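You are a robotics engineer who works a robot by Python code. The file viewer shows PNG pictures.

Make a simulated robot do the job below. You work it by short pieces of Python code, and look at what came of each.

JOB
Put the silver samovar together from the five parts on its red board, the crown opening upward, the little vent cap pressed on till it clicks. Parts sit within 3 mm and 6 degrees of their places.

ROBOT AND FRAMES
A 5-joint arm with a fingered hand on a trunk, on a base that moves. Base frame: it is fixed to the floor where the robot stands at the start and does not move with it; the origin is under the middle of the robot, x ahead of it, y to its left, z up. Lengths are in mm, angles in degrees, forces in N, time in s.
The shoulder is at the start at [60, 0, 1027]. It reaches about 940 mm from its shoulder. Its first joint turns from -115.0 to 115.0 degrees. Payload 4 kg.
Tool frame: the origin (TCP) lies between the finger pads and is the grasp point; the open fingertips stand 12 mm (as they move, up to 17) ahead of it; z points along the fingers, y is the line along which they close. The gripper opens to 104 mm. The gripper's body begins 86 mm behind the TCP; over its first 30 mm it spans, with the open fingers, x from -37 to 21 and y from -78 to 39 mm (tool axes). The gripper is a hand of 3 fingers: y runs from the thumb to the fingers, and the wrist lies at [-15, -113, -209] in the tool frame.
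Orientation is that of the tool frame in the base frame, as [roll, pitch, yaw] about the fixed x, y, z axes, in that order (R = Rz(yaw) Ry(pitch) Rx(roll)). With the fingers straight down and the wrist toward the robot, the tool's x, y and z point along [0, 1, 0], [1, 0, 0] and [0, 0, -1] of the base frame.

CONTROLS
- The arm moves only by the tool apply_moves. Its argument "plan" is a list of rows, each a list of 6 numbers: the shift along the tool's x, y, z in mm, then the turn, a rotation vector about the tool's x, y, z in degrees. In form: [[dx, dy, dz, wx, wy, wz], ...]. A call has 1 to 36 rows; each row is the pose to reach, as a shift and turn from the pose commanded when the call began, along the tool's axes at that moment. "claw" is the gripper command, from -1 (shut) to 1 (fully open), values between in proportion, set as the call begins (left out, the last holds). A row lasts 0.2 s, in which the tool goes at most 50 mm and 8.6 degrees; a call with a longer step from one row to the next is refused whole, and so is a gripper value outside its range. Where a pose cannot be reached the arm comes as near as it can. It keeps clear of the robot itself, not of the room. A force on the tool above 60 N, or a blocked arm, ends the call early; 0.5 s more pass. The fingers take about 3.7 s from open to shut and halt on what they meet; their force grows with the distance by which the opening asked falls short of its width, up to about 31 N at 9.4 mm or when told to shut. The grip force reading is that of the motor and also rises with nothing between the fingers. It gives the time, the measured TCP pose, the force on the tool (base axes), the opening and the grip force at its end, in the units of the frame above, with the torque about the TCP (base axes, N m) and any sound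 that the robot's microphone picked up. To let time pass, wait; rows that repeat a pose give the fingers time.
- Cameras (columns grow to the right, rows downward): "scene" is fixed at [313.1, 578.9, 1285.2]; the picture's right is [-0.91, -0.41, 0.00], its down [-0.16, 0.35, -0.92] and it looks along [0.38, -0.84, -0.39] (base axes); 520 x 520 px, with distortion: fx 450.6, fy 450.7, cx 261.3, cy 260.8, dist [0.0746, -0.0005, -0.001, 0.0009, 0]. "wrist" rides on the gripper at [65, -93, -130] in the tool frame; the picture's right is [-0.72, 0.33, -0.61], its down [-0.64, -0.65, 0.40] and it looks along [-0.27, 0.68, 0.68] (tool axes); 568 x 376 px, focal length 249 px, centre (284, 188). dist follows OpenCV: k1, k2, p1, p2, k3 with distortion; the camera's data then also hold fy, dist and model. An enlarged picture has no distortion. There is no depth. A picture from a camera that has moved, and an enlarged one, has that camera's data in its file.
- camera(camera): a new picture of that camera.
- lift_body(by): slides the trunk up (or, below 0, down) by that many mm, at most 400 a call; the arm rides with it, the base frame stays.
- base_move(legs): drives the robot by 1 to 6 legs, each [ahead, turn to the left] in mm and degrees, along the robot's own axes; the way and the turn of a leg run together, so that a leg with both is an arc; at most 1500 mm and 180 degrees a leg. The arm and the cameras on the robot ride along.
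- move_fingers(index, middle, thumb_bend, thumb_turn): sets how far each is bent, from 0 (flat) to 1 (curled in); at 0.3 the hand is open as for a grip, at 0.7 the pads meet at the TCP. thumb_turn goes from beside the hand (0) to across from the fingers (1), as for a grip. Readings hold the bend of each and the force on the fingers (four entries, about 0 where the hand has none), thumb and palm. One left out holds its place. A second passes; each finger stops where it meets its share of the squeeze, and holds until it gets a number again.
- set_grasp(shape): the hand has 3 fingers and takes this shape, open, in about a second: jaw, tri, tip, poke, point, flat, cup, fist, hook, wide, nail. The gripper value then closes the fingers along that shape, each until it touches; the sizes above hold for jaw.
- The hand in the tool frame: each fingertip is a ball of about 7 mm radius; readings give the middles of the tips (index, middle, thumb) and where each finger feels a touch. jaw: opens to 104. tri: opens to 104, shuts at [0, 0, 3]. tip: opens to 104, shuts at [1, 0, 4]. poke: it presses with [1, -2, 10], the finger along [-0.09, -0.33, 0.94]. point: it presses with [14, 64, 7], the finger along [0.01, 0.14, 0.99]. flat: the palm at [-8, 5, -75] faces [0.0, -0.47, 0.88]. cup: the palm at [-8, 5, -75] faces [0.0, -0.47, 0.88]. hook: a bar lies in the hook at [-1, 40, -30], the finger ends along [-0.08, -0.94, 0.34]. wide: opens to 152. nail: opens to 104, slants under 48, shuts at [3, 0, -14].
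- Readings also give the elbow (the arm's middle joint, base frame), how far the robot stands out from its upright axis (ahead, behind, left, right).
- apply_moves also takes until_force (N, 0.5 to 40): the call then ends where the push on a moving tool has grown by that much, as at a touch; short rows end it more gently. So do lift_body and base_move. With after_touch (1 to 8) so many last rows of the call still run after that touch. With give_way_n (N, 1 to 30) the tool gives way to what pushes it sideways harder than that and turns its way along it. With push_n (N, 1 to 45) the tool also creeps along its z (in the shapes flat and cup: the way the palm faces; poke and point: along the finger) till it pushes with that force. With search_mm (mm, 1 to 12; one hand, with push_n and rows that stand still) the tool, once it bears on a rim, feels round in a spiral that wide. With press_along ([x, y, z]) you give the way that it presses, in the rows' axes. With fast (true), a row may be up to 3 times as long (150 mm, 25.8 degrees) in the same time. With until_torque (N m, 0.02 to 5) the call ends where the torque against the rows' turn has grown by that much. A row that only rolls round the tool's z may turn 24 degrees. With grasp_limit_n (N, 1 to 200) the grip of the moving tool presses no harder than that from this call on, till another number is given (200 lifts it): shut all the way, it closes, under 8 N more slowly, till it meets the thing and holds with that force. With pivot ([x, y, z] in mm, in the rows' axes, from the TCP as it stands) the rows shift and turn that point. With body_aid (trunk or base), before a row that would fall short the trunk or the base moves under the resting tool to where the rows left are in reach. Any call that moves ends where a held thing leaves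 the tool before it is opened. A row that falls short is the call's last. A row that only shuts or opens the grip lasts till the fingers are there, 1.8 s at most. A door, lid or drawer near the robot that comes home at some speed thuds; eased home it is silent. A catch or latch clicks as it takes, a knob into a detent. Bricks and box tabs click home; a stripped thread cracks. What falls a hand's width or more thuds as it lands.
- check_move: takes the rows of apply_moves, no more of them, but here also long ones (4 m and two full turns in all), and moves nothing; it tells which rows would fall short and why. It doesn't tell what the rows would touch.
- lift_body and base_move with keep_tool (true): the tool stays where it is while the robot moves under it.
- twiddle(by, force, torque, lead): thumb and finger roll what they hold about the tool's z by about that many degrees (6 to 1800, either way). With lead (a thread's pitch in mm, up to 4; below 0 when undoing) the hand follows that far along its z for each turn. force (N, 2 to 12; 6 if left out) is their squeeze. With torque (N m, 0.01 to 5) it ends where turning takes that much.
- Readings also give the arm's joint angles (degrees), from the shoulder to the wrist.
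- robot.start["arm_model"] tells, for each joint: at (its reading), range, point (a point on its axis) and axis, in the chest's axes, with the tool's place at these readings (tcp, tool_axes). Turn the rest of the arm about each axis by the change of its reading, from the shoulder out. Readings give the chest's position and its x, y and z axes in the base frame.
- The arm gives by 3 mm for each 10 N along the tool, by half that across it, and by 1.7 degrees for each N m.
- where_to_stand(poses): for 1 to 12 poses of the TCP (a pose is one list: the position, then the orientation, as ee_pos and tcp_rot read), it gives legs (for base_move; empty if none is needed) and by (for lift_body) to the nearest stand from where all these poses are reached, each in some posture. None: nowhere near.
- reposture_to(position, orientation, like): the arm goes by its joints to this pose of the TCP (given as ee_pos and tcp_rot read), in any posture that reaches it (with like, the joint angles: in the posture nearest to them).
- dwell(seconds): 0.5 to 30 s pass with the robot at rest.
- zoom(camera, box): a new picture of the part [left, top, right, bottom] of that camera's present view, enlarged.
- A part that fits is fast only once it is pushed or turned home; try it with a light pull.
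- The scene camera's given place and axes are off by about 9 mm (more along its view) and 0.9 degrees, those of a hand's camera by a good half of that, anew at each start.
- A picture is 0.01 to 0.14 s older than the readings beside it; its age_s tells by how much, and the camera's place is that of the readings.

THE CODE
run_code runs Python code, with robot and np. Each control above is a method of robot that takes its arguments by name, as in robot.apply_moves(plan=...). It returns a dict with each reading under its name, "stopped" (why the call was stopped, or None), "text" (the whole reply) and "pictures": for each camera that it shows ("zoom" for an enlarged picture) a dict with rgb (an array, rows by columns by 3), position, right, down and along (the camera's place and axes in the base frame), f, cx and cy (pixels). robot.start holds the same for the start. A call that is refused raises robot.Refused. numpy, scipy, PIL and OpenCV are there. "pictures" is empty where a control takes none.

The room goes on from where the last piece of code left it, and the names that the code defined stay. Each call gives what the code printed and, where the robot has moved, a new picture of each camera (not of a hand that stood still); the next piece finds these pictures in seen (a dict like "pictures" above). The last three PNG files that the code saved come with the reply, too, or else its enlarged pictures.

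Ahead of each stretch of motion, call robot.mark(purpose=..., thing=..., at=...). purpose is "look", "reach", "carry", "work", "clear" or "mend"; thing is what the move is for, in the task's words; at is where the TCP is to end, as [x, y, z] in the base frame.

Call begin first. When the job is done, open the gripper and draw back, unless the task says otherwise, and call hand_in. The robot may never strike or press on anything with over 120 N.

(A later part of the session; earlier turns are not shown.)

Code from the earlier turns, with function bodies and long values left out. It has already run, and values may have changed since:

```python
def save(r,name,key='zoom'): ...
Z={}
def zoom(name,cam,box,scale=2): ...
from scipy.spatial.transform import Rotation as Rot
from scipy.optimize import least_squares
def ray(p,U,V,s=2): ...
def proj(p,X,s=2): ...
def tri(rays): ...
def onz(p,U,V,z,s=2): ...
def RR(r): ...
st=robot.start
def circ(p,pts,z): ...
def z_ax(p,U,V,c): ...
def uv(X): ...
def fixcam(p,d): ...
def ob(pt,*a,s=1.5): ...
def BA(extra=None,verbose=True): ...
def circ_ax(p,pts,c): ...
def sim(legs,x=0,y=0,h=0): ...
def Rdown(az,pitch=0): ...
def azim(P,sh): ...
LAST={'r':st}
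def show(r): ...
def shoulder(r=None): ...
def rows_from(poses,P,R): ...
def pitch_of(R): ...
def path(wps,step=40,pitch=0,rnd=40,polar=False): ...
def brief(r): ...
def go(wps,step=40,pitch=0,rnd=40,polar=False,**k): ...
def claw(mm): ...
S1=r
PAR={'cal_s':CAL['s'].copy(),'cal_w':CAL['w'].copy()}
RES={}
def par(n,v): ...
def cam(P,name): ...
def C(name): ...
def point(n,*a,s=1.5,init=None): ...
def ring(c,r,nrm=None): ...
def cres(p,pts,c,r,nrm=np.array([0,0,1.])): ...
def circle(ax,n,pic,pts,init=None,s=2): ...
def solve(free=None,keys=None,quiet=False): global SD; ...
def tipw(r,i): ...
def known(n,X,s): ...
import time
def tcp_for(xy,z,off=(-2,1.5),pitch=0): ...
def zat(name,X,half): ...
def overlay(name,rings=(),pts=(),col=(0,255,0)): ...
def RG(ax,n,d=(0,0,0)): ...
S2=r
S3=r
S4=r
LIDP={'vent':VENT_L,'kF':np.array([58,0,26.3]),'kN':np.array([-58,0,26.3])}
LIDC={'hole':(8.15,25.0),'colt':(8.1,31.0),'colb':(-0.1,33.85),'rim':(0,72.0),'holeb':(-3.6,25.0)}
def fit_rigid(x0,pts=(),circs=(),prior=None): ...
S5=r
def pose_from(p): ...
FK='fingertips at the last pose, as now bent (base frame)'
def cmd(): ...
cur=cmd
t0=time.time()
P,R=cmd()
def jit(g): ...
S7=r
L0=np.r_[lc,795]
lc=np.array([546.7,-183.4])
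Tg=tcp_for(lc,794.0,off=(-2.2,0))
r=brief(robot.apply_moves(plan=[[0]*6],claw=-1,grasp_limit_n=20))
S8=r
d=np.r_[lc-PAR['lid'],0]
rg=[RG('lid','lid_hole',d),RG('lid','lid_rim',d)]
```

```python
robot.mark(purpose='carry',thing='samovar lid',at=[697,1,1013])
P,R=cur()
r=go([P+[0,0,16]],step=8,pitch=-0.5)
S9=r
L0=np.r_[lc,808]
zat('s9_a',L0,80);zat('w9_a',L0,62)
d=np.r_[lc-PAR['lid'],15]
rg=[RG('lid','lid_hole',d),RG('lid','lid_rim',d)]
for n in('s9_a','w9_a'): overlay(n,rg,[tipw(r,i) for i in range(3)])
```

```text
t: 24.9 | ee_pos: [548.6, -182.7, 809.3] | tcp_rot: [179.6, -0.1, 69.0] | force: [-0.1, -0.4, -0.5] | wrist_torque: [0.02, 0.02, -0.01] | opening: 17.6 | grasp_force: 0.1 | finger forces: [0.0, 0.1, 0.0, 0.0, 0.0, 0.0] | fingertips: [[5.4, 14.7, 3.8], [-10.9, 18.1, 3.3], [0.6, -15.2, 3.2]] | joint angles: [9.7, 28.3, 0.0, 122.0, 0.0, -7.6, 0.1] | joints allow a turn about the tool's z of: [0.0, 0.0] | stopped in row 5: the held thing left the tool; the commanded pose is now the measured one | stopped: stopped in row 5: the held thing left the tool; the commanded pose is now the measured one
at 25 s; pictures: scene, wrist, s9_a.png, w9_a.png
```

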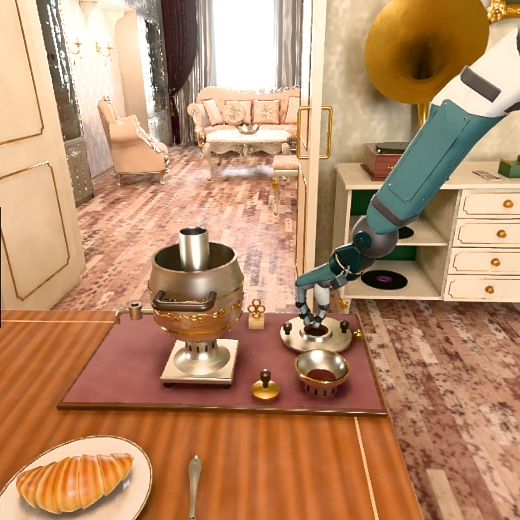

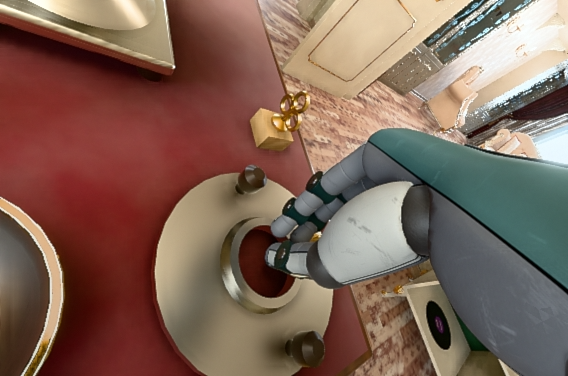

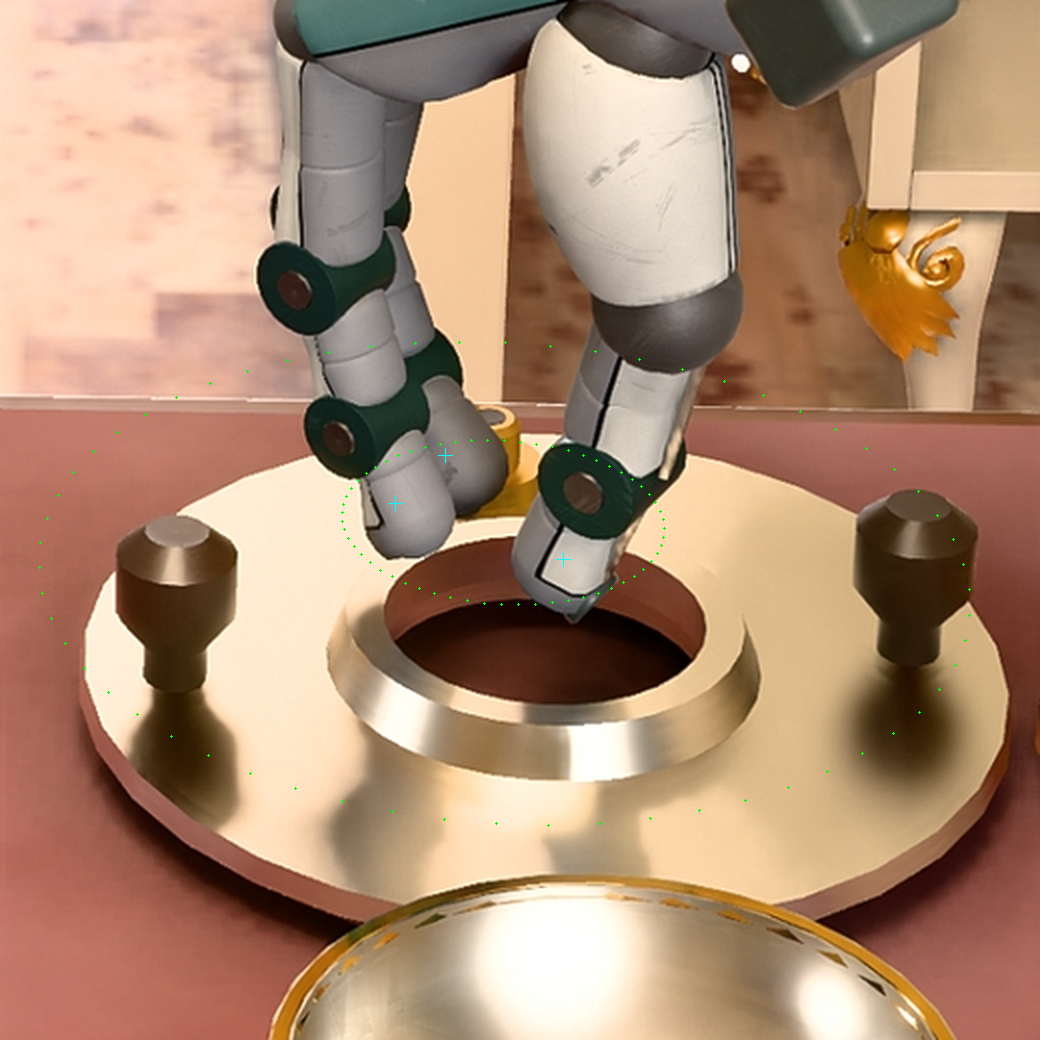

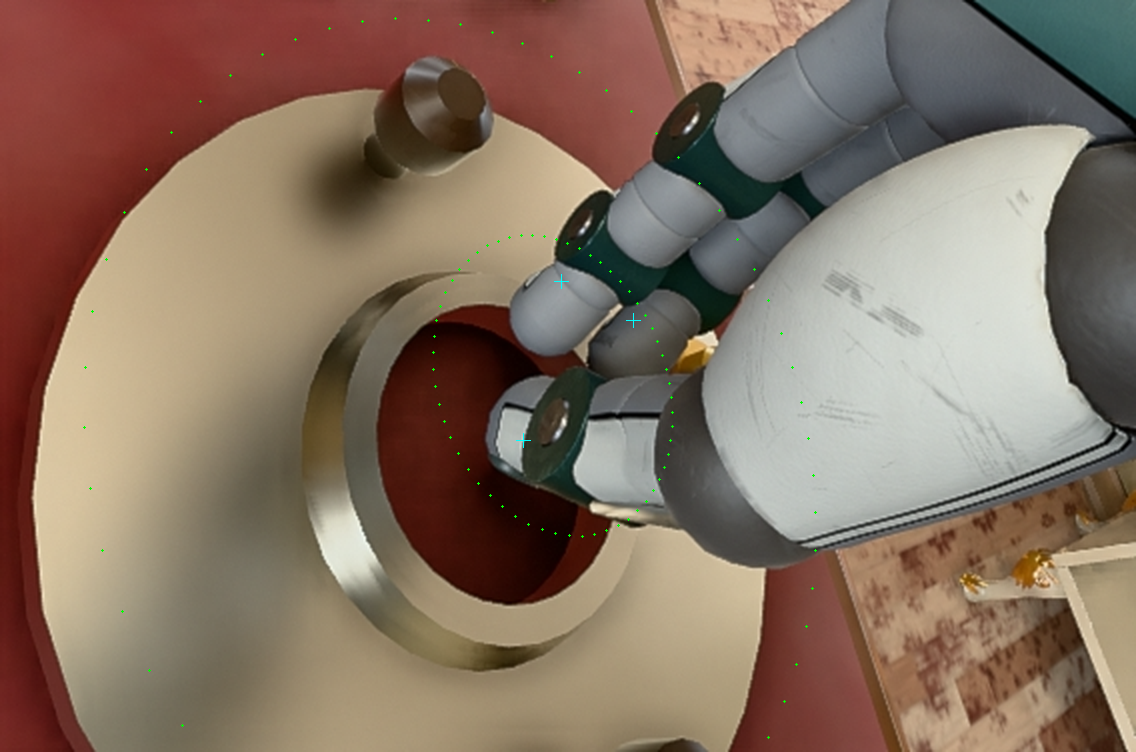

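```python
x,Rl=fit_rigid([541,-182,783.2,0,0,26],pts=[(LIDP['kN'],'s9_a',918,506),(LIDP['kF'],'s9_a',177,531),(LIDP['kF'],'w9_a',462,92)],
 circs=[(LIDC['hole'],'s9_a',[(384,620),(410,668),(480,697),(560,705),(650,689),(706,630),(680,580)]),(LIDC['hole'],'w9_a',[(378,430),(395,355),(470,305),(400,525),(450,585),(510,604),(580,570)])],prior=np.array([99,99,.3,.1,.1,99]))
LID2=x;kF=(x[:3]+Rl@LIDP['kF'])[:2];print(kF,'to vent cap',np.linalg.norm(x[:2]-PAR['vcap']))
h0=np.degrees(np.arctan2(*np.array(S9['chest axes'][0])[1::-1]));print(h0)
for legs in ([[0,-84],[365,27]],[[0,-82],[375,25]],[[0,-83],[375,27]]):
    bx,by,h=sim(legs,0.3,0.3,h0);sh=np.array([bx,by])+60*np.array([np.cos(np.radians(h)),np.sin(np.radians(h))]);print(legs,bx,by,h,uv([bx,by]),uv(sh))
    for nm,P in [('knob',[*kF,802]),('place',[747,30,1085]),('vcap',[458,-209,784]),('crown',[482,-37,810]),('cap',[561,21,810])]:
        az=azim(P,sh);r_=np.linalg.norm(P[:2]-sh)
        print('  ',nm,round(az,1),round(az-h,1),round(r_),[round(np.hypot(r_-185,P[2]+246-1026-t)) for t in (0,120,170)])
```

```text
fit [ 539.16 -183.24  782.46   -0.03    0.03   27.04] +- [0.15 0.28 0.24 0.1  0.1  0.28] rms 1.1789658757699921
[ 590.84 -156.86] to vent cap 85.20590374075124
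-11.175087395819455
[[0, -84], [365, 27]] 52.65942538544796 -357.5215636491908 -68.17508739581946 [-732.24  -83.7 ] [-732.43 -143.7 ]
   knob 24.9 93.1 576 [392, 403, 418]
   place 32.3 100.5 805 [691, 647, 635]
   vcap 26.0 94.2 434 [249, 275, 299]
   crown 41.2 109.3 554 [370, 380, 395]
   cap 40.4 108.6 652 [468, 475, 487]
[[0, -82], [375, 25]] 60.58147024780812 -366.81601789215733 -68.17508739581946 [-728.38  -95.28] [-728.56 -155.28]
   knob 26.1 94.3 573 [389, 400, 415]
   place 33.2 101.4 804 [690, 646, 633]
   vcap 27.6 95.8 432 [247, 273, 297]
   crown 42.4 110.6 555 [371, 381, 396]
   cap 41.5 109.7 652 [468, 476, 488]
[[0, -83], [375, 27]] 60.50167618374986 -366.33006957457184 -67.17508739581946 [-728.27  -94.8 ] [-727.41 -154.8 ]
   knob 26.0 93.2 572 [388, 399, 414]
   place 33.2 100.3 802 [689, 645, 632]
   vcap 27.6 94.7 430 [245, 271, 296]
   crown 42.4 109.6 554 [370, 379, 394]
   cap 41.5 108.7 651 [467, 475, 486]
at 25 s; pictures: none, as the robot has not moved
```

```python
robot.mark(purpose='mend',thing='samovar lid',at=[591,-157,805])
sh=shoulder();P,R=cur()
T=[sh[0]+455*np.cos(np.radians(50)),sh[1]+455*np.sin(np.radians(50)),920]
r=go([P+[-5,10,70],T],polar=True,step=42,rnd=50,claw=claw(32),grasp_limit_n=200)
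if r['stopped'] is None:
    r=show(robot.base_move(legs=[[0,-85],[370,30]]))
```

```text
t: 29.8 | ee_pos: [353.2, 336.6, 920.1] | tcp_rot: [-179.9, 0.1, 138.1] | force: [-0.1, -0.2, 0.9] | wrist_torque: [-0.01, 0.03, 0.01] | opening: 29.9 | grasp_force: 0.0 | finger forces: [0.0, 0.0, 0.1, 0.0, 0.0, 0.1] | fingertips: [[5.7, 22.9, 3.9], [-11.1, 22.7, 4.6], [-0.2, -24.0, 3.4]] | joint angles: [-59.1, 5.7, 0.0, 130.8, 0.0, 6.5, -0.2] | joints allow a turn about the tool's z of: [0.0, 0.0] | stopped: None
t: 35.9
ee_pos: [531.4, -451.1, 920.8]
tcp_rot: [179.9, 0.1, 83.1]
force: [0.0, 1.1, 0.5]
wrist_torque: [-0.01, -0.02, -0.02]
opening: 29.9
grasp_force: 0.1
shape: jaw
bend: [0.58, 0.57, 0.59, 1.0]
finger forces: [0.1, 0.1, 0.0, 0.1, 0.0, 0.0]
fingertips: [[5.7, 22.9, 3.9], [-11.1, 22.7, 4.6], [-0.2, -24.0, 3.4]]
joint angles: [-59.2, 5.6, 0.0, 130.8, 0.0, 6.5, -0.1]
elbow: [145.6, -420.9, 1360.1]
trunk travel left (down, up): [-540.0, 450.0]
robot x, y, heading: [50.3, -360.1, -66.2]
stands out: [329.0, 286.0, 450.0, 326.0]
chest position: [51.8, -356.9, 1026.4]
chest axes: [[0.4024, -0.9155, 0.0003], [0.9155, 0.4024, -0.0001], [-0.0001, 0.0003, 1.0]]
at 36 s; pictures: scene, wrist
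```

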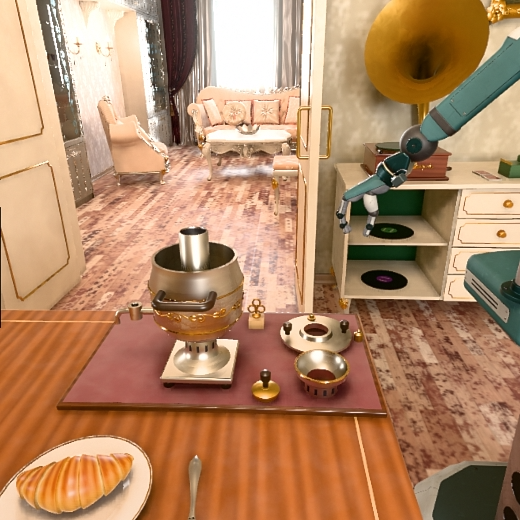

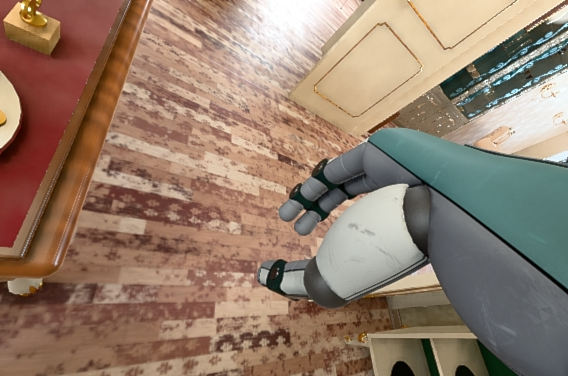

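```python
S10=r
zoom('w10_all','wrist',[0,0,568,376])
robot.mark(purpose='reach',thing='samovar lid',at=[589,-156,803])
Tg=tcp_for(kF,802.8,off=(-2,1.3),pitch=8)
r=go([Tg+[-3,-20,85],Tg+[0,0,24]],step=40,pitch=8,rnd=60)
print('aim',Tg+[0,0,24])
S11=r
K=np.r_[kF,812]
zat('s11_a',K,45);zat('w11_a',K,50)
def lidrings(x):
    Rm=Rot.from_rotvec(np.radians([x[3],x[4],0])).as_matrix()@Rot.from_rotvec(np.radians([0,0,x[5]])).as_matrix();n=Rm[:,2]
    return [(x[:3]+n*8.15,25,n),(x[:3],72,n),(x[:3]+Rm@LIDP['kF'],5,n),(x[:3]+Rm@LIDP['kN'],5,n),(x[:3]+Rm@LIDP['vent'],2.6,n)]
for n in('s11_a','w11_a'): overlay(n,lidrings(LID2),[tipw(r,i) for i in range(3)])
```

```text
t: 38.6 | ee_pos: [588.5, -155.4, 824.7] | tcp_rot: [-171.9, -0.2, 114.9] | force: [0.6, -0.9, 0.6] | wrist_torque: [-0.01, 0.0, -0.01] | opening: 29.9 | grasp_force: 0.0 | finger forces: [0.0, 0.0, 0.0, 0.0, 0.1, 0.0] | fingertips: [[5.7, 22.9, 3.9], [-11.1, 22.7, 4.6], [-0.2, -24.0, 3.4]] | joint angles: [-91.3, 34.3, 0.0, 103.3, 0.0, 13.4, 0.2] | joints allow a turn about the tool's z of: [0.0, 0.0] | stopped: None
aim [ 588.82 -155.59  826.8 ]
at 39 s; pictures: scene, wrist, w10_all.png, s11_a.png, w11_a.png
```

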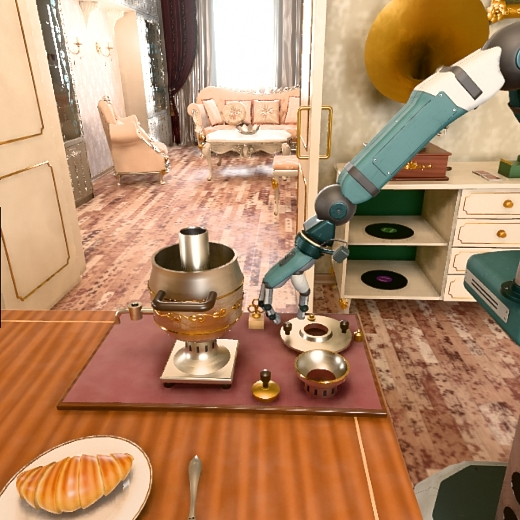

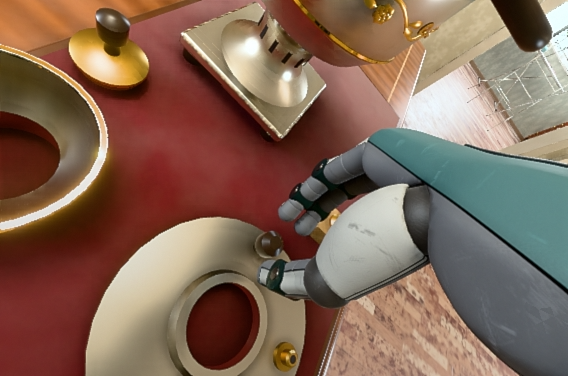

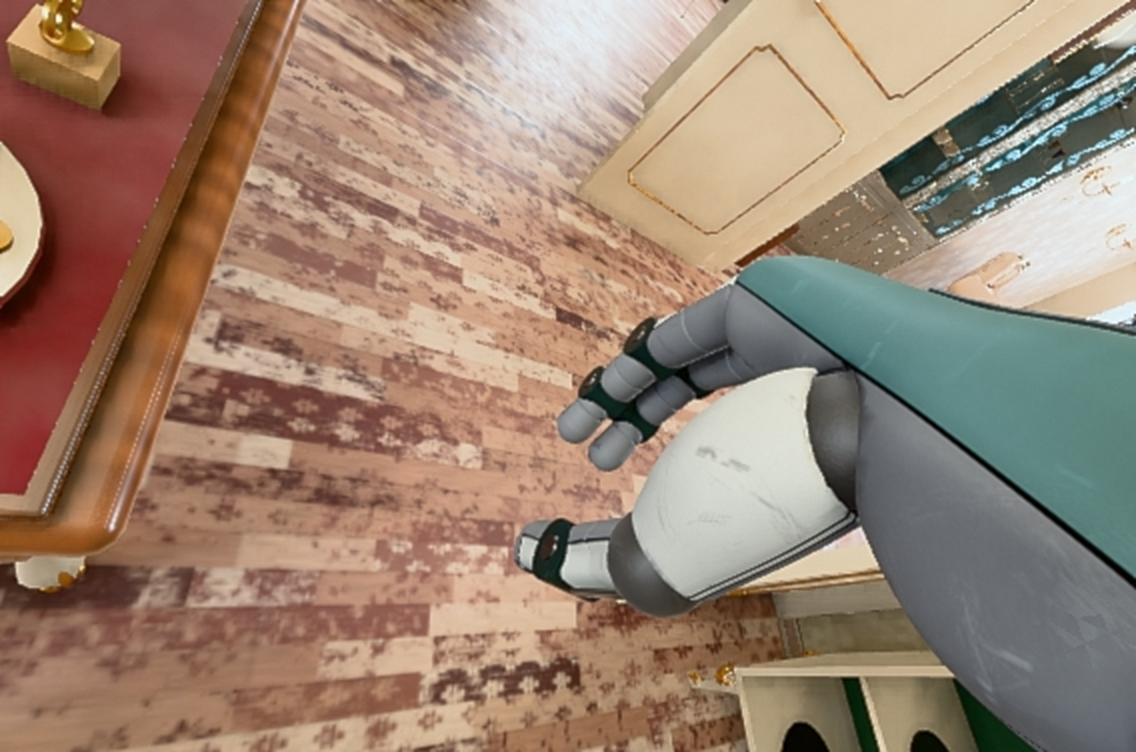

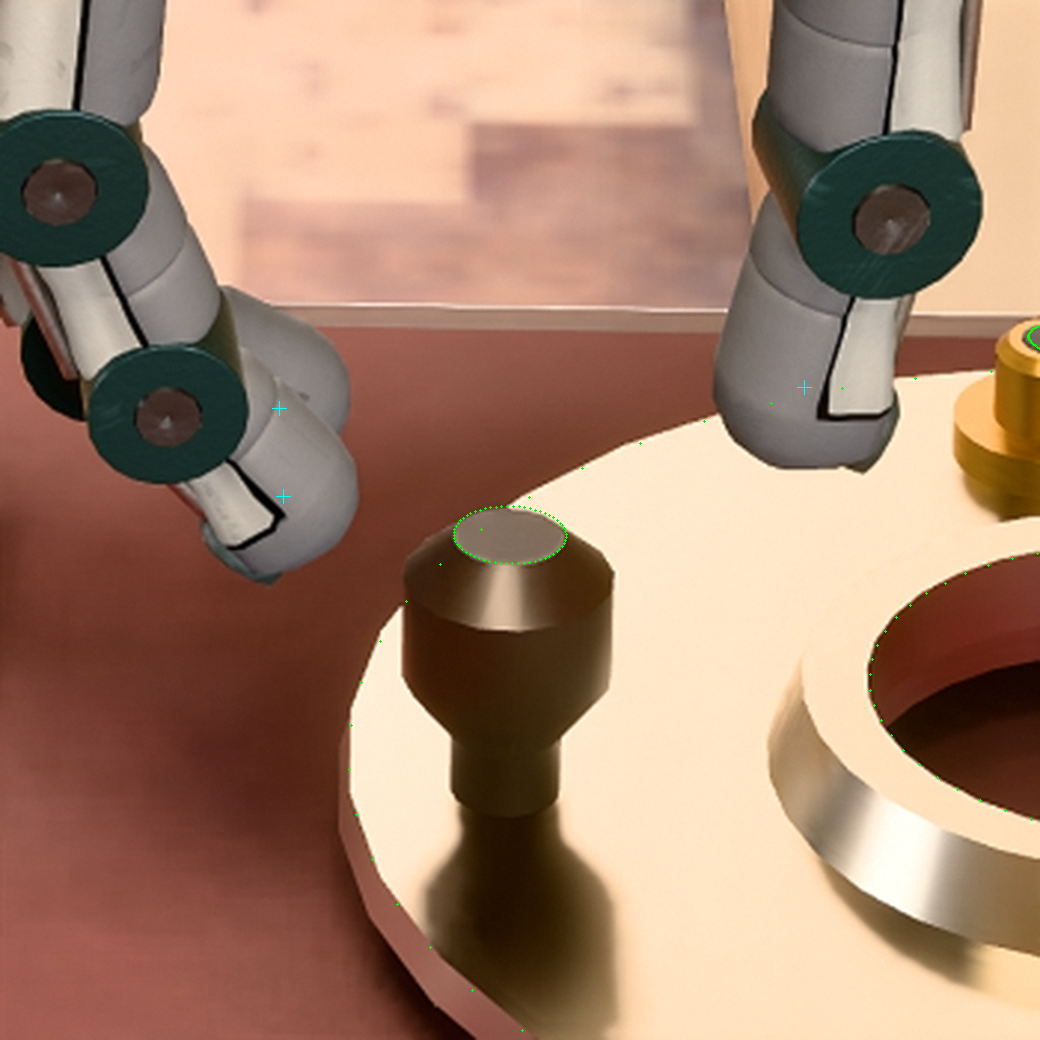

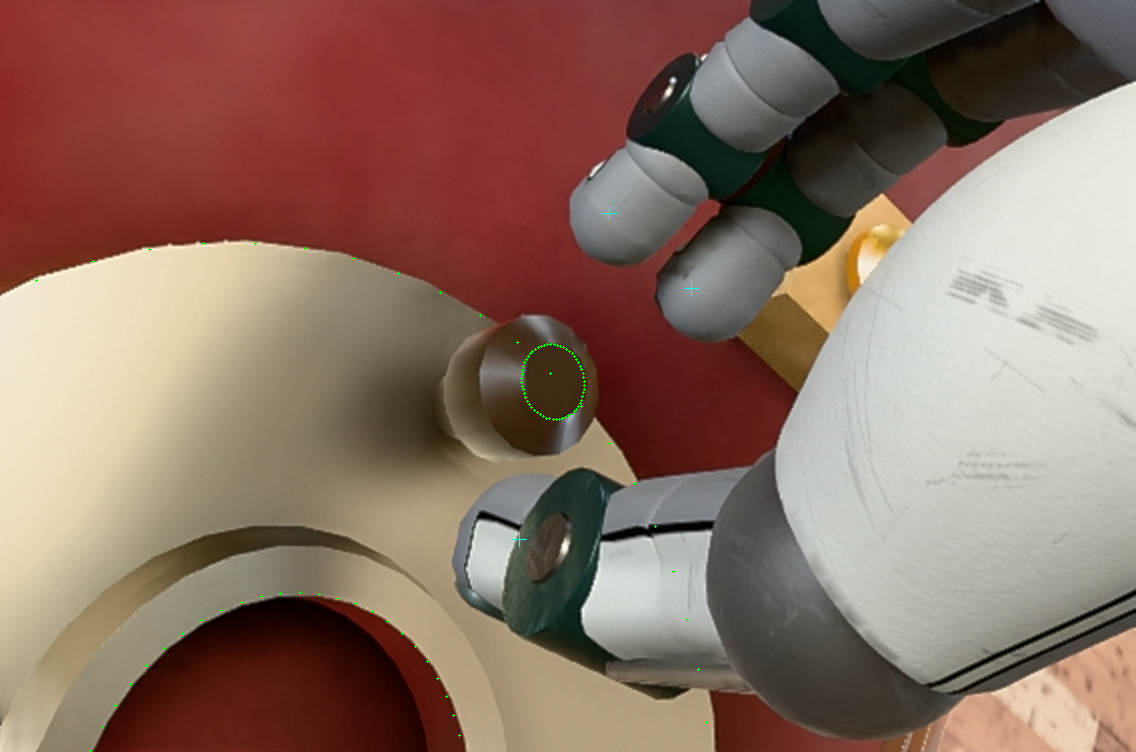

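```python
CT=np.array([RR(r_).T@(Z[n]['position']-r_['ee_pos']) for r_,n in((st,'w_all'),(S1,'w1_all'),(S2,'w2_a'),(S3,'w3_a'),(S4,'w4_a'),(S5,'w5_a'),(S7,'w7_a'),(S8,'w8_a'),(S9,'w9_a'),(S10,'w10_all'),(S11,'w11_a'))]);print(CT.mean(0),CT.std(0))
CAMT=np.array([65,-93.3,-130.0])
CAMR=np.mean([RR(r_).T@np.c_[Z[n]['right'],Z[n]['down'],Z[n]['along']] for r_,n in((st,'w_all'),(S1,'w1_all'),(S2,'w2_a'),(S3,'w3_a'),(S4,'w4_a'),(S5,'w5_a'),(S7,'w7_a'),(S8,'w8_a'),(S9,'w9_a'),(S10,'w10_all'),(S11,'w11_a'))],0)
def act(): return pose_from(robot.camera(camera='wrist')['pictures']['wrist'])
def pact():
    P,R=act();print('by camera',P,Rot.from_matrix(R).as_euler('xyz',degrees=True));return P,R
def tipw(r,i):
    P,R=act();return P+R@np.array(r['fingertips'][i])
pact()
Tg=tcp_for(kF+[0,0.2],802.6,off=(-2.1,1.3),pitch=8)
r=go([Tg],step=12,pitch=8);print(Tg);pact()
r=brief(robot.apply_moves(plan=[[0]*6],claw=-1));pact()
S12=r
K=np.r_[kF,802]
zat('s12_a',K,40);zat('w12_a',K,50)
for n in('s12_a','w12_a'): overlay(n,lidrings(LID2),[tipw(r,i) for i in range(3)])
```

```text
[  64.67  -93.7  -130.26] [0.49 0.88 1.08]
by camera [ 588.08 -156.25  827.43] [-172.06   -0.11  114.9 ]
t: 39.8 | ee_pos: [589.5, -154.3, 802.6] | tcp_rot: [-172.0, -0.2, 114.9] | force: [0.5, -0.6, -0.2] | wrist_torque: [-0.03, 0.01, 0.01] | opening: 29.9 | grasp_force: 0.1 | finger forces: [0.0, 0.0, 0.0, 0.0, 0.0, 0.1] | fingertips: [[5.7, 22.9, 3.9], [-11.1, 22.7, 4.6], [-0.2, -24.0, 3.4]] | joint angles: [-91.3, 37.0, 0.0, 103.4, 0.0, 10.5, 0.2] | joints allow a turn about the tool's z of: [0.0, 0.0] | stopped: None
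[ 588.78 -155.3   802.6 ]
by camera [ 588.33 -154.22  802.76] [-172.08   -0.11  114.92]
t: 41.5 | ee_pos: [589.4, -154.1, 802.5] | tcp_rot: [-172.2, -0.1, 114.9] | force: [-0.2, 0.4, -0.5] | mean force: [0.0, 0.13, -0.02] | wrist_torque: [0.06, -0.07, 0.03] | opening: 9.8 | grasp_force: 21.4 | finger forces: [16.9, 10.4, 0.0, 0.1, 19.6, 0.0] | fingertips: [[5.1, 14.5, 3.9], [-12.3, 11.8, 4.0], [-1.2, -10.7, 2.8]] | touch: [[3.3, 11.1, 4.2], [-7.8, 10.8, 4.5], [-1.7, -5.8, 2.0]] | joint angles: [-91.3, 37.0, 0.0, 103.5, 0.0, 10.4, 0.2] | joints allow a turn about the tool's z of: [0.0, 0.0] | stopped: None
by camera [ 588.26 -154.09  802.69] [-172.18   -0.12  114.92]
at 42 s; pictures: scene, wrist, s12_a.png, w12_a.png
```

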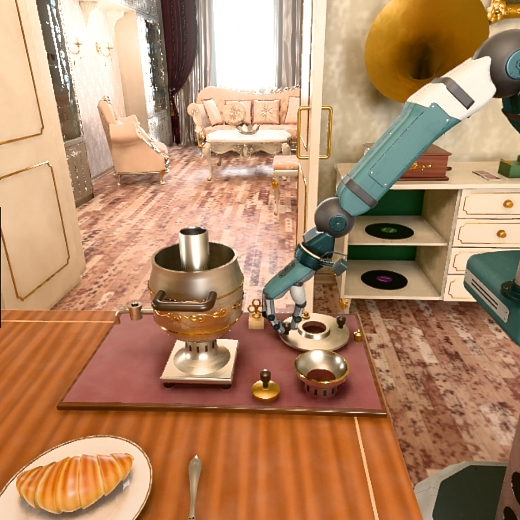

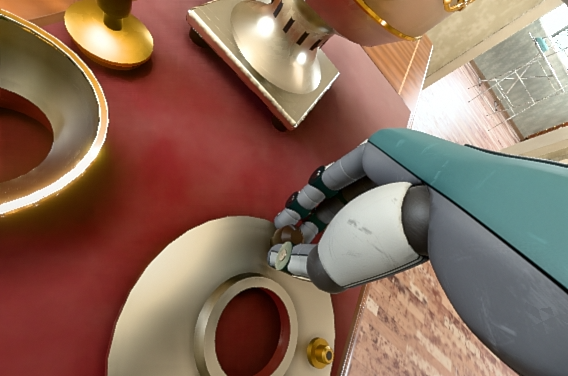

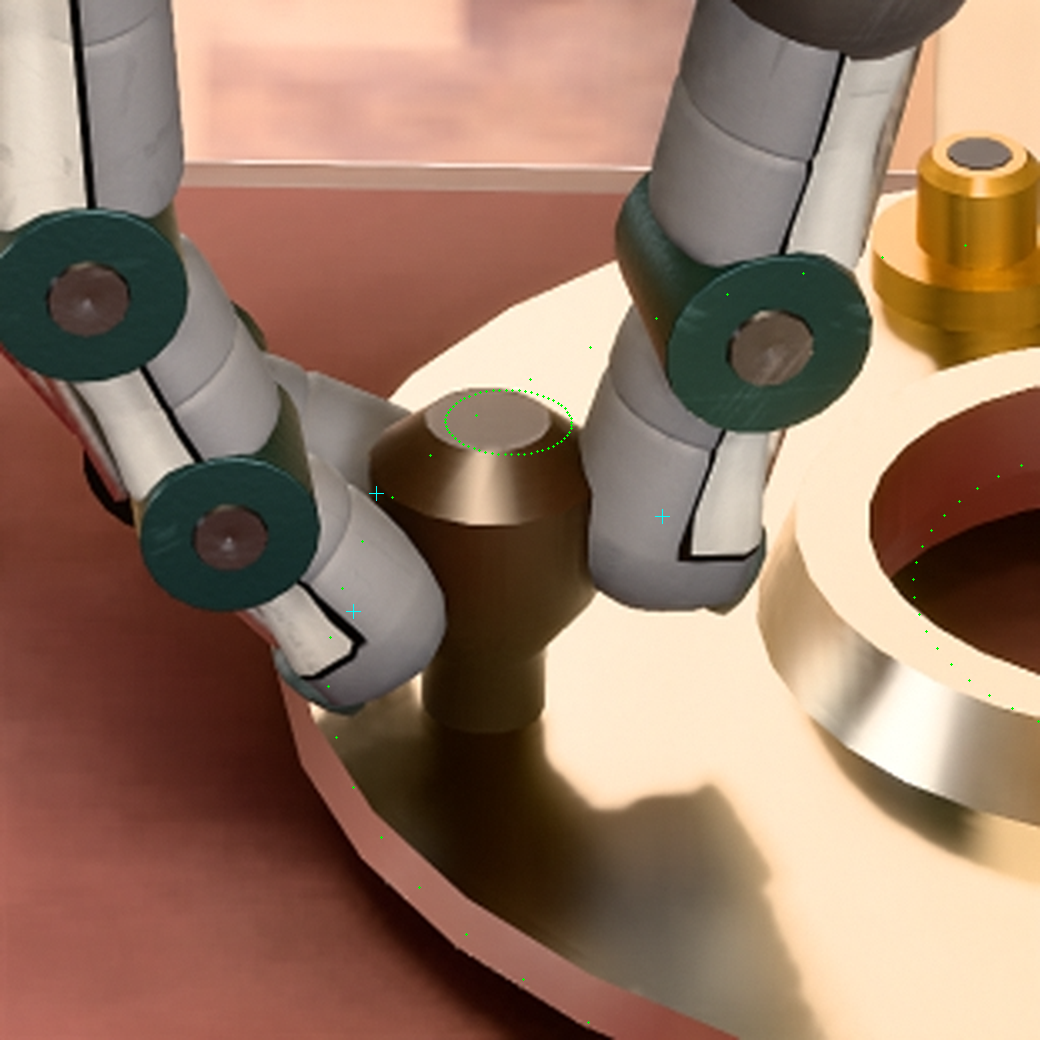

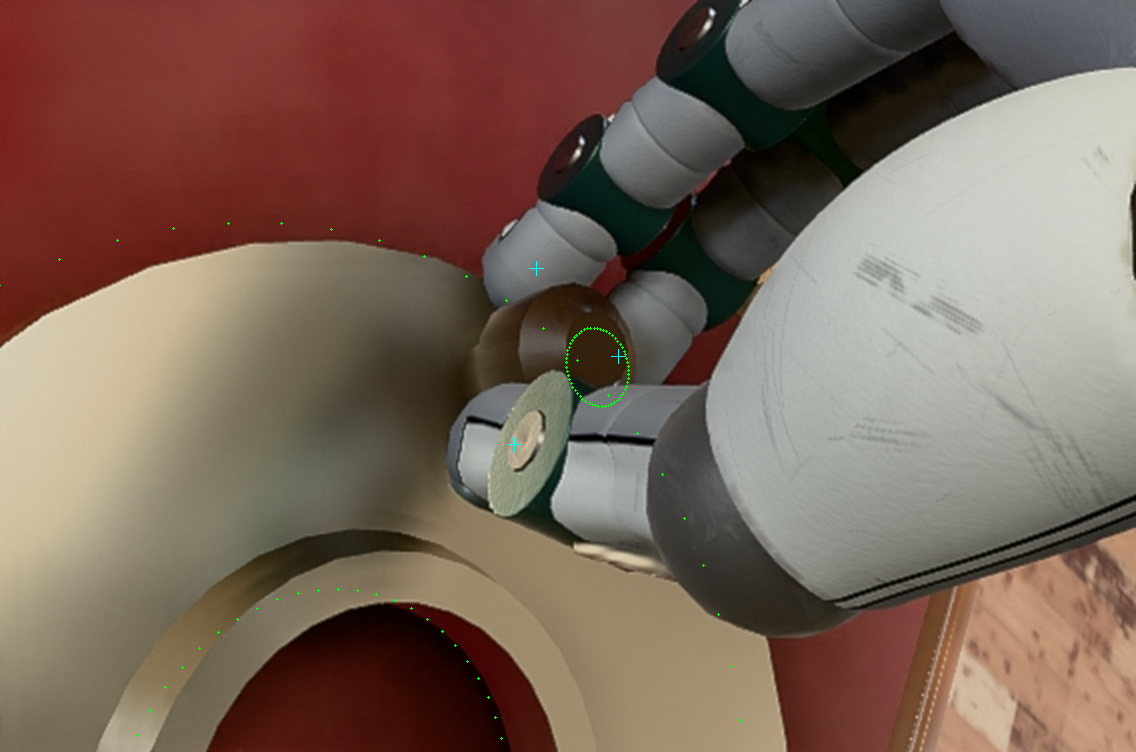

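```python
robot.mark(purpose='carry',thing='samovar lid',at=[742,36,1020])
P,R=cur()
r=go([P+[0,0,24]],step=10,pitch=8);pact()
S13=r
L0=np.r_[543,-190,812]
zat('s13_a',L0,85);zat('w13_a',L0,62)
for n in('s13_a','w13_a'): overlay(n,lidrings(np.array([543,-190,807,0,0,34.])))
```

```text
t: 43.0 | ee_pos: [587.7, -155.7, 825.8] | tcp_rot: [-172.2, -0.1, 114.9] | force: [0.3, -0.3, -1.9] | wrist_torque: [0.05, -0.1, -0.02] | opening: 9.5 | grasp_force: 31.1 | finger forces: [23.3, 15.1, 0.1, 0.1, 25.7, 0.1] | fingertips: [[2.0, 15.4, 3.3], [-11.5, 8.3, 1.5], [5.0, -10.7, 2.8]] | touch: [[2.5, 12.2, 4.0], [-6.6, 8.0, 2.9], [3.4, -6.3, 1.6]] | joint angles: [-91.3, 34.2, 0.0, 103.4, 0.0, 13.1, 0.2] | joints allow a turn about the tool's z of: [0.0, 0.0] | stopped: None
by camera [ 588.01 -155.16  826.67] [-172.16   -0.01  114.92]
at 43 s; pictures: scene, wrist, s13_a.png, w13_a.png
```

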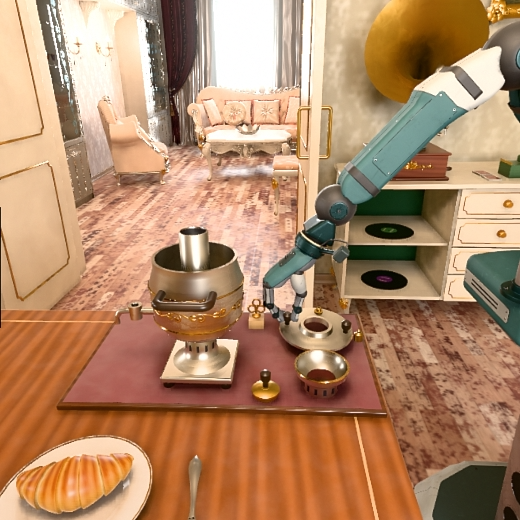

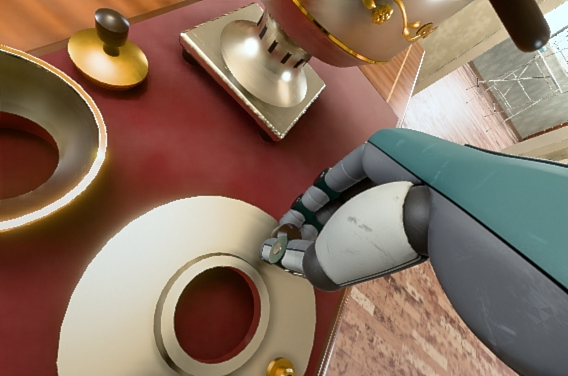

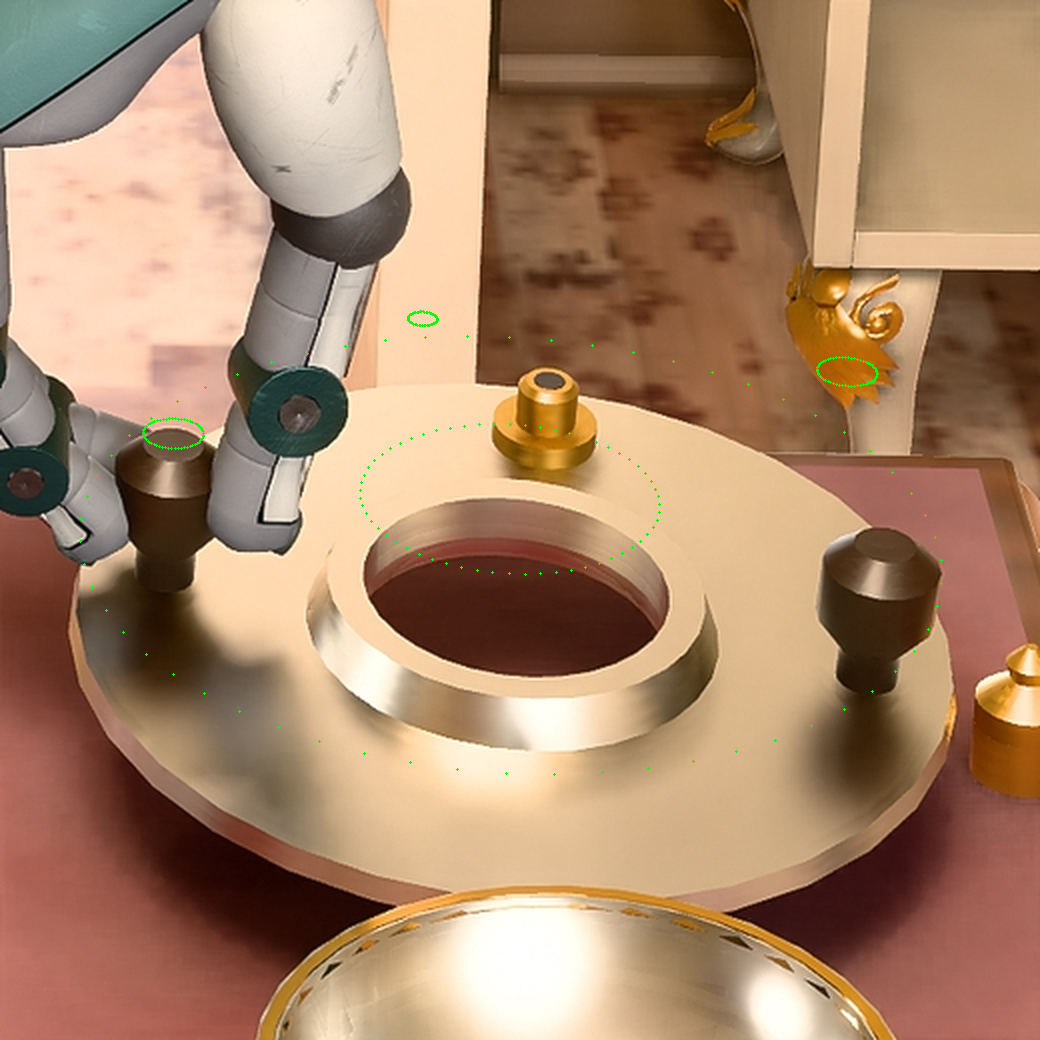

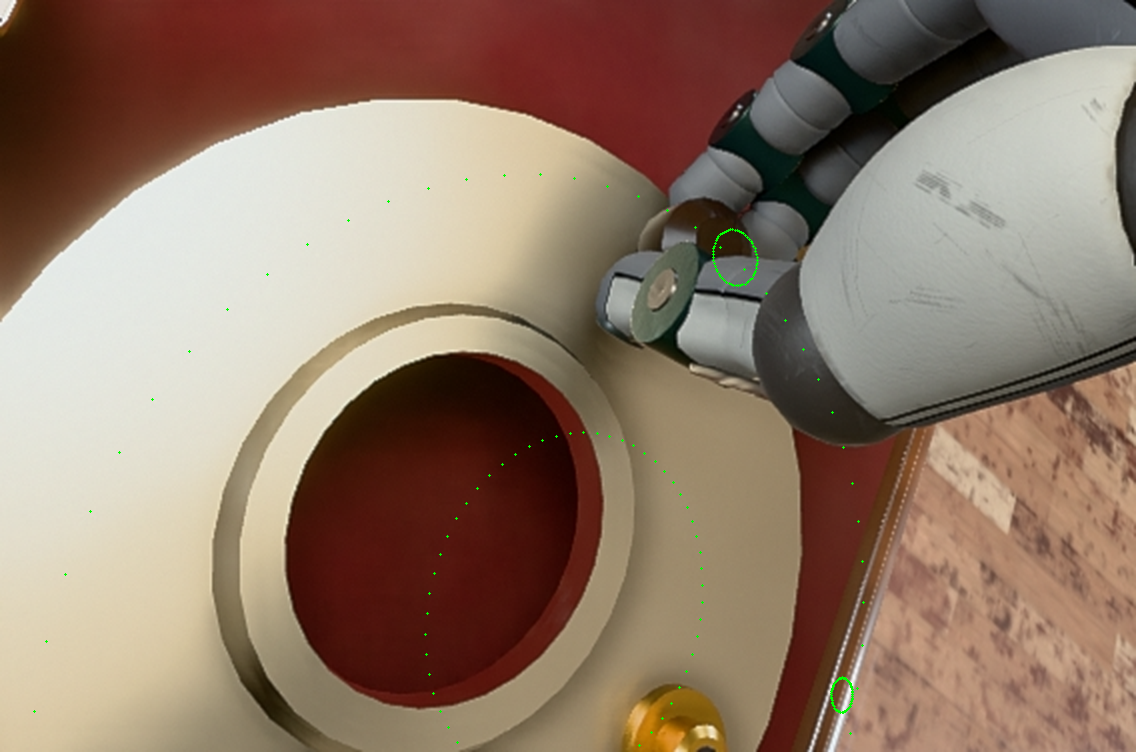

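```python
x,Rl=fit_rigid([535,-170,800,0,0,14],pts=[(LIDP['kN'],'s13_a',884,545),(LIDP['kF'],'s13_a',172,444),(LIDP['vent'],'s13_a',549,380)],
 circs=[(LIDC['hole'],'s13_a',[(364,580),(395,527),(500,498),(610,525),(669,598),(630,658),(530,677),(420,652)]),(LIDC['hole'],'w13_a',[(286,540),(310,450),(380,376),(465,352),(555,390),(603,500),(580,610),(510,683),(420,708),(330,665)]),
 (LIDC['rim'],'w13_a',[(57,256),(137,188),(217,142),(298,112),(380,99),(458,100),(531,114),(597,142)])])
print('lowest skirt',(ring(x[:3]-Rl[:,2]*10.7,64,Rl[:,2]))[:,2].min(),'knob',x[:3]+Rl@LIDP['kF'])
P,R=act();print('in tool',R.T@(x[:3]-P),'normal in level frame',Rdown(24.9).T@Rl[:,2],'knob mid',R.T@(x[:3]+Rl@[58,0,17]-P))
LID3=x
zat('s14_a',L0,85);zat('w14_a',L0,62);zat('s14_b',x[:3]+Rl@[58,0,17],35)
for n in('s14_a','w14_a'): overlay(n,lidrings(x))
```

```text
fit [ 534.69 -167.94  804.35   -3.31   -3.92   12.85] +- [0.11 0.12 0.14 0.25 0.25 0.3 ] rms 1.1447797439809895
lowest skirt 787.971033581374 knob [ 589.34 -153.44  833.66]
in tool [ 10.87 -50.2   29.45] normal in level frame [ 0.08 -0.04 -1.  ] knob mid [0.25 2.57 1.94]
at 43 s; pictures: s14_b.png, s14_a.png, w14_a.png
```

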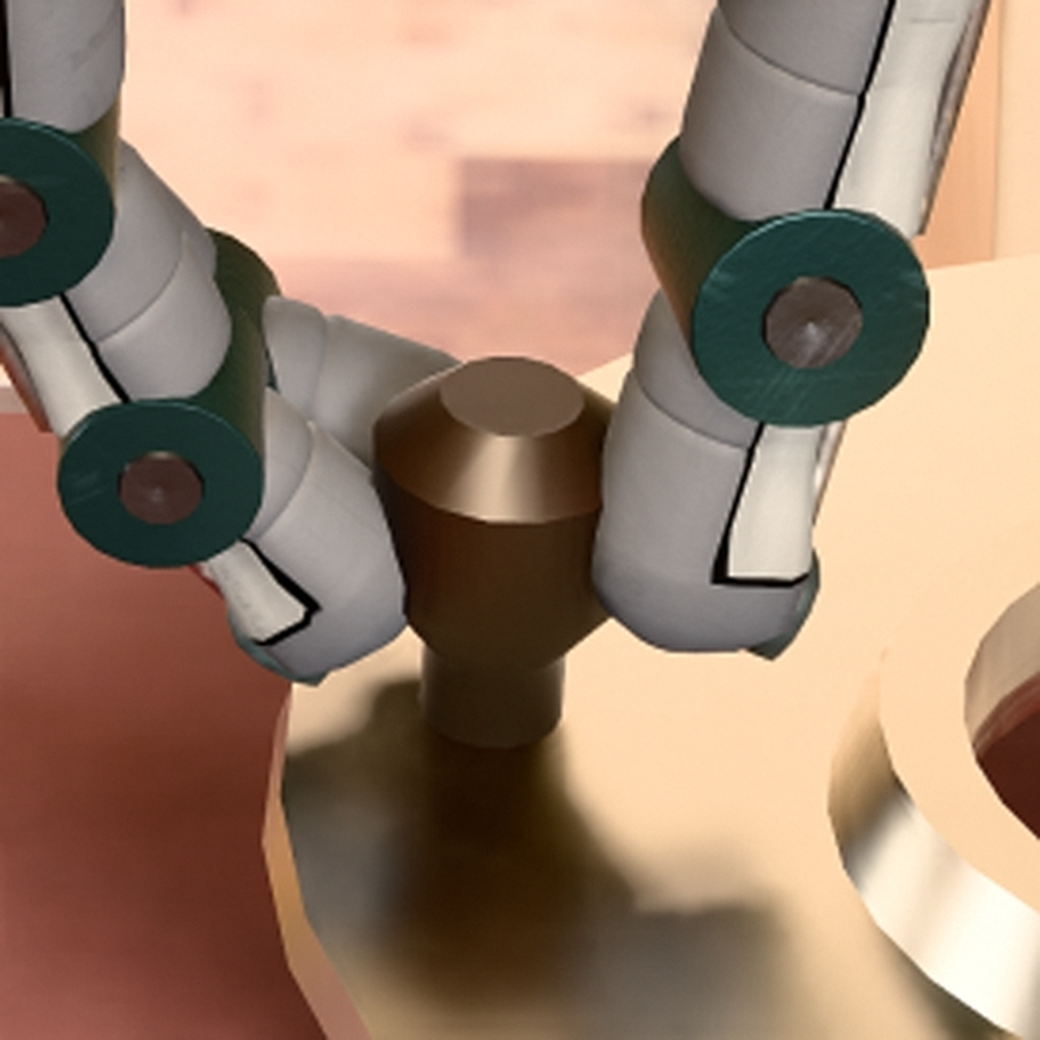

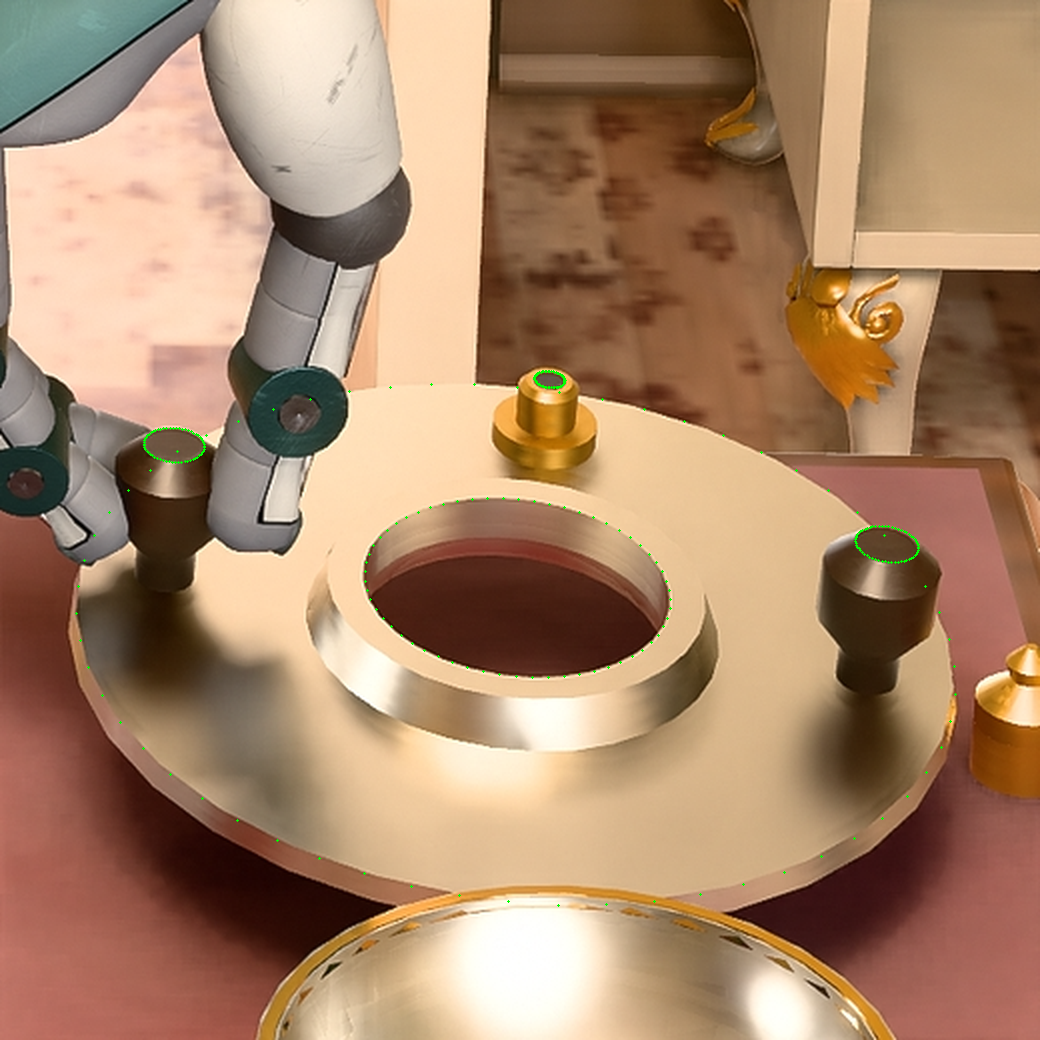

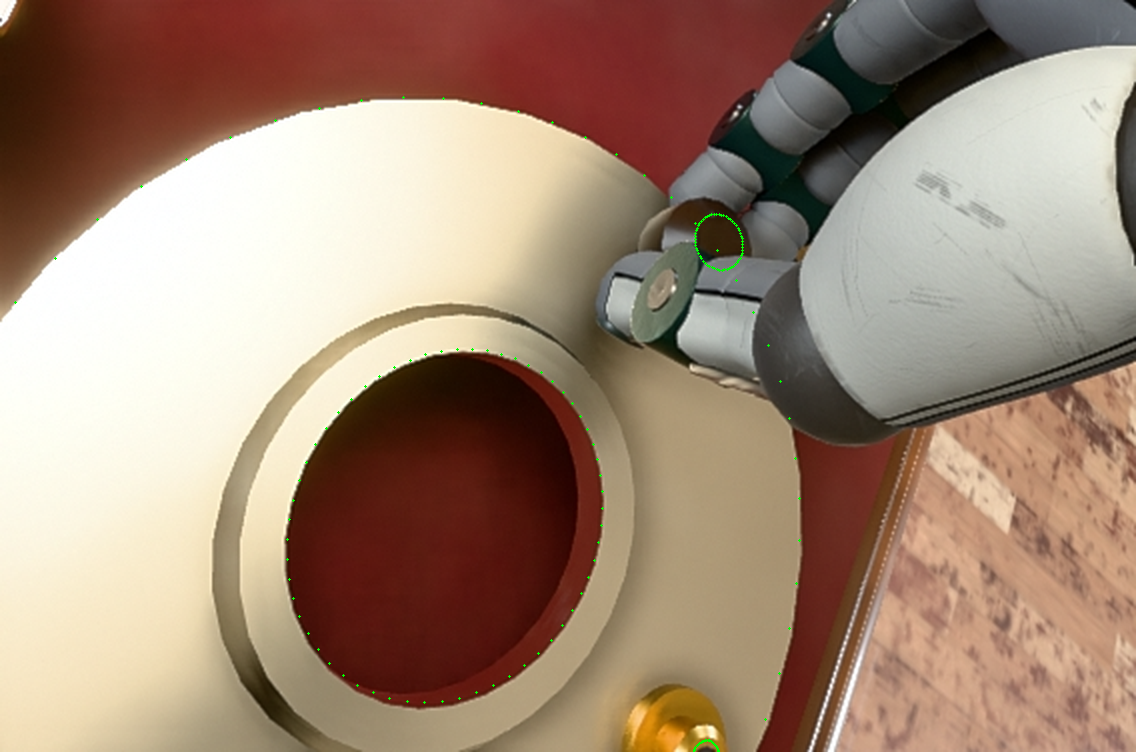

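```python
r=brief(robot.dwell(seconds=2));pact()
zat('s15_a',L0,85);zat('w15_a',L0,62)
for n in('s15_a','w15_a'): overlay(n,lidrings(x))
```

```text
t: 45.0 | ee_pos: [587.6, -155.5, 825.8] | tcp_rot: [-172.2, -0.1, 114.9] | force: [-0.7, 0.4, -1.3] | mean force: [-0.05, 0.09, -1.59] | wrist_torque: [0.05, -0.08, -0.01] | opening: 9.0 | grasp_force: 30.8 | finger forces: [19.5, 10.6, 0.0, 0.1, 26.8, 0.1] | fingertips: [[7.0, 13.3, 2.2], [-11.2, 10.8, 3.6], [0.7, -9.9, 3.7]] | touch: [[5.0, 10.4, 3.9], [-8.2, 8.4, 3.9], [-0.6, -6.1, 1.5]] | joint angles: [-91.3, 34.2, 0.0, 103.4, 0.0, 13.1, 0.2] | stopped: None
by camera [ 588.   -154.93  826.66] [-172.16   -0.03  114.91]
at 45 s; pictures: scene, wrist, s15_a.png, w15_a.png
```

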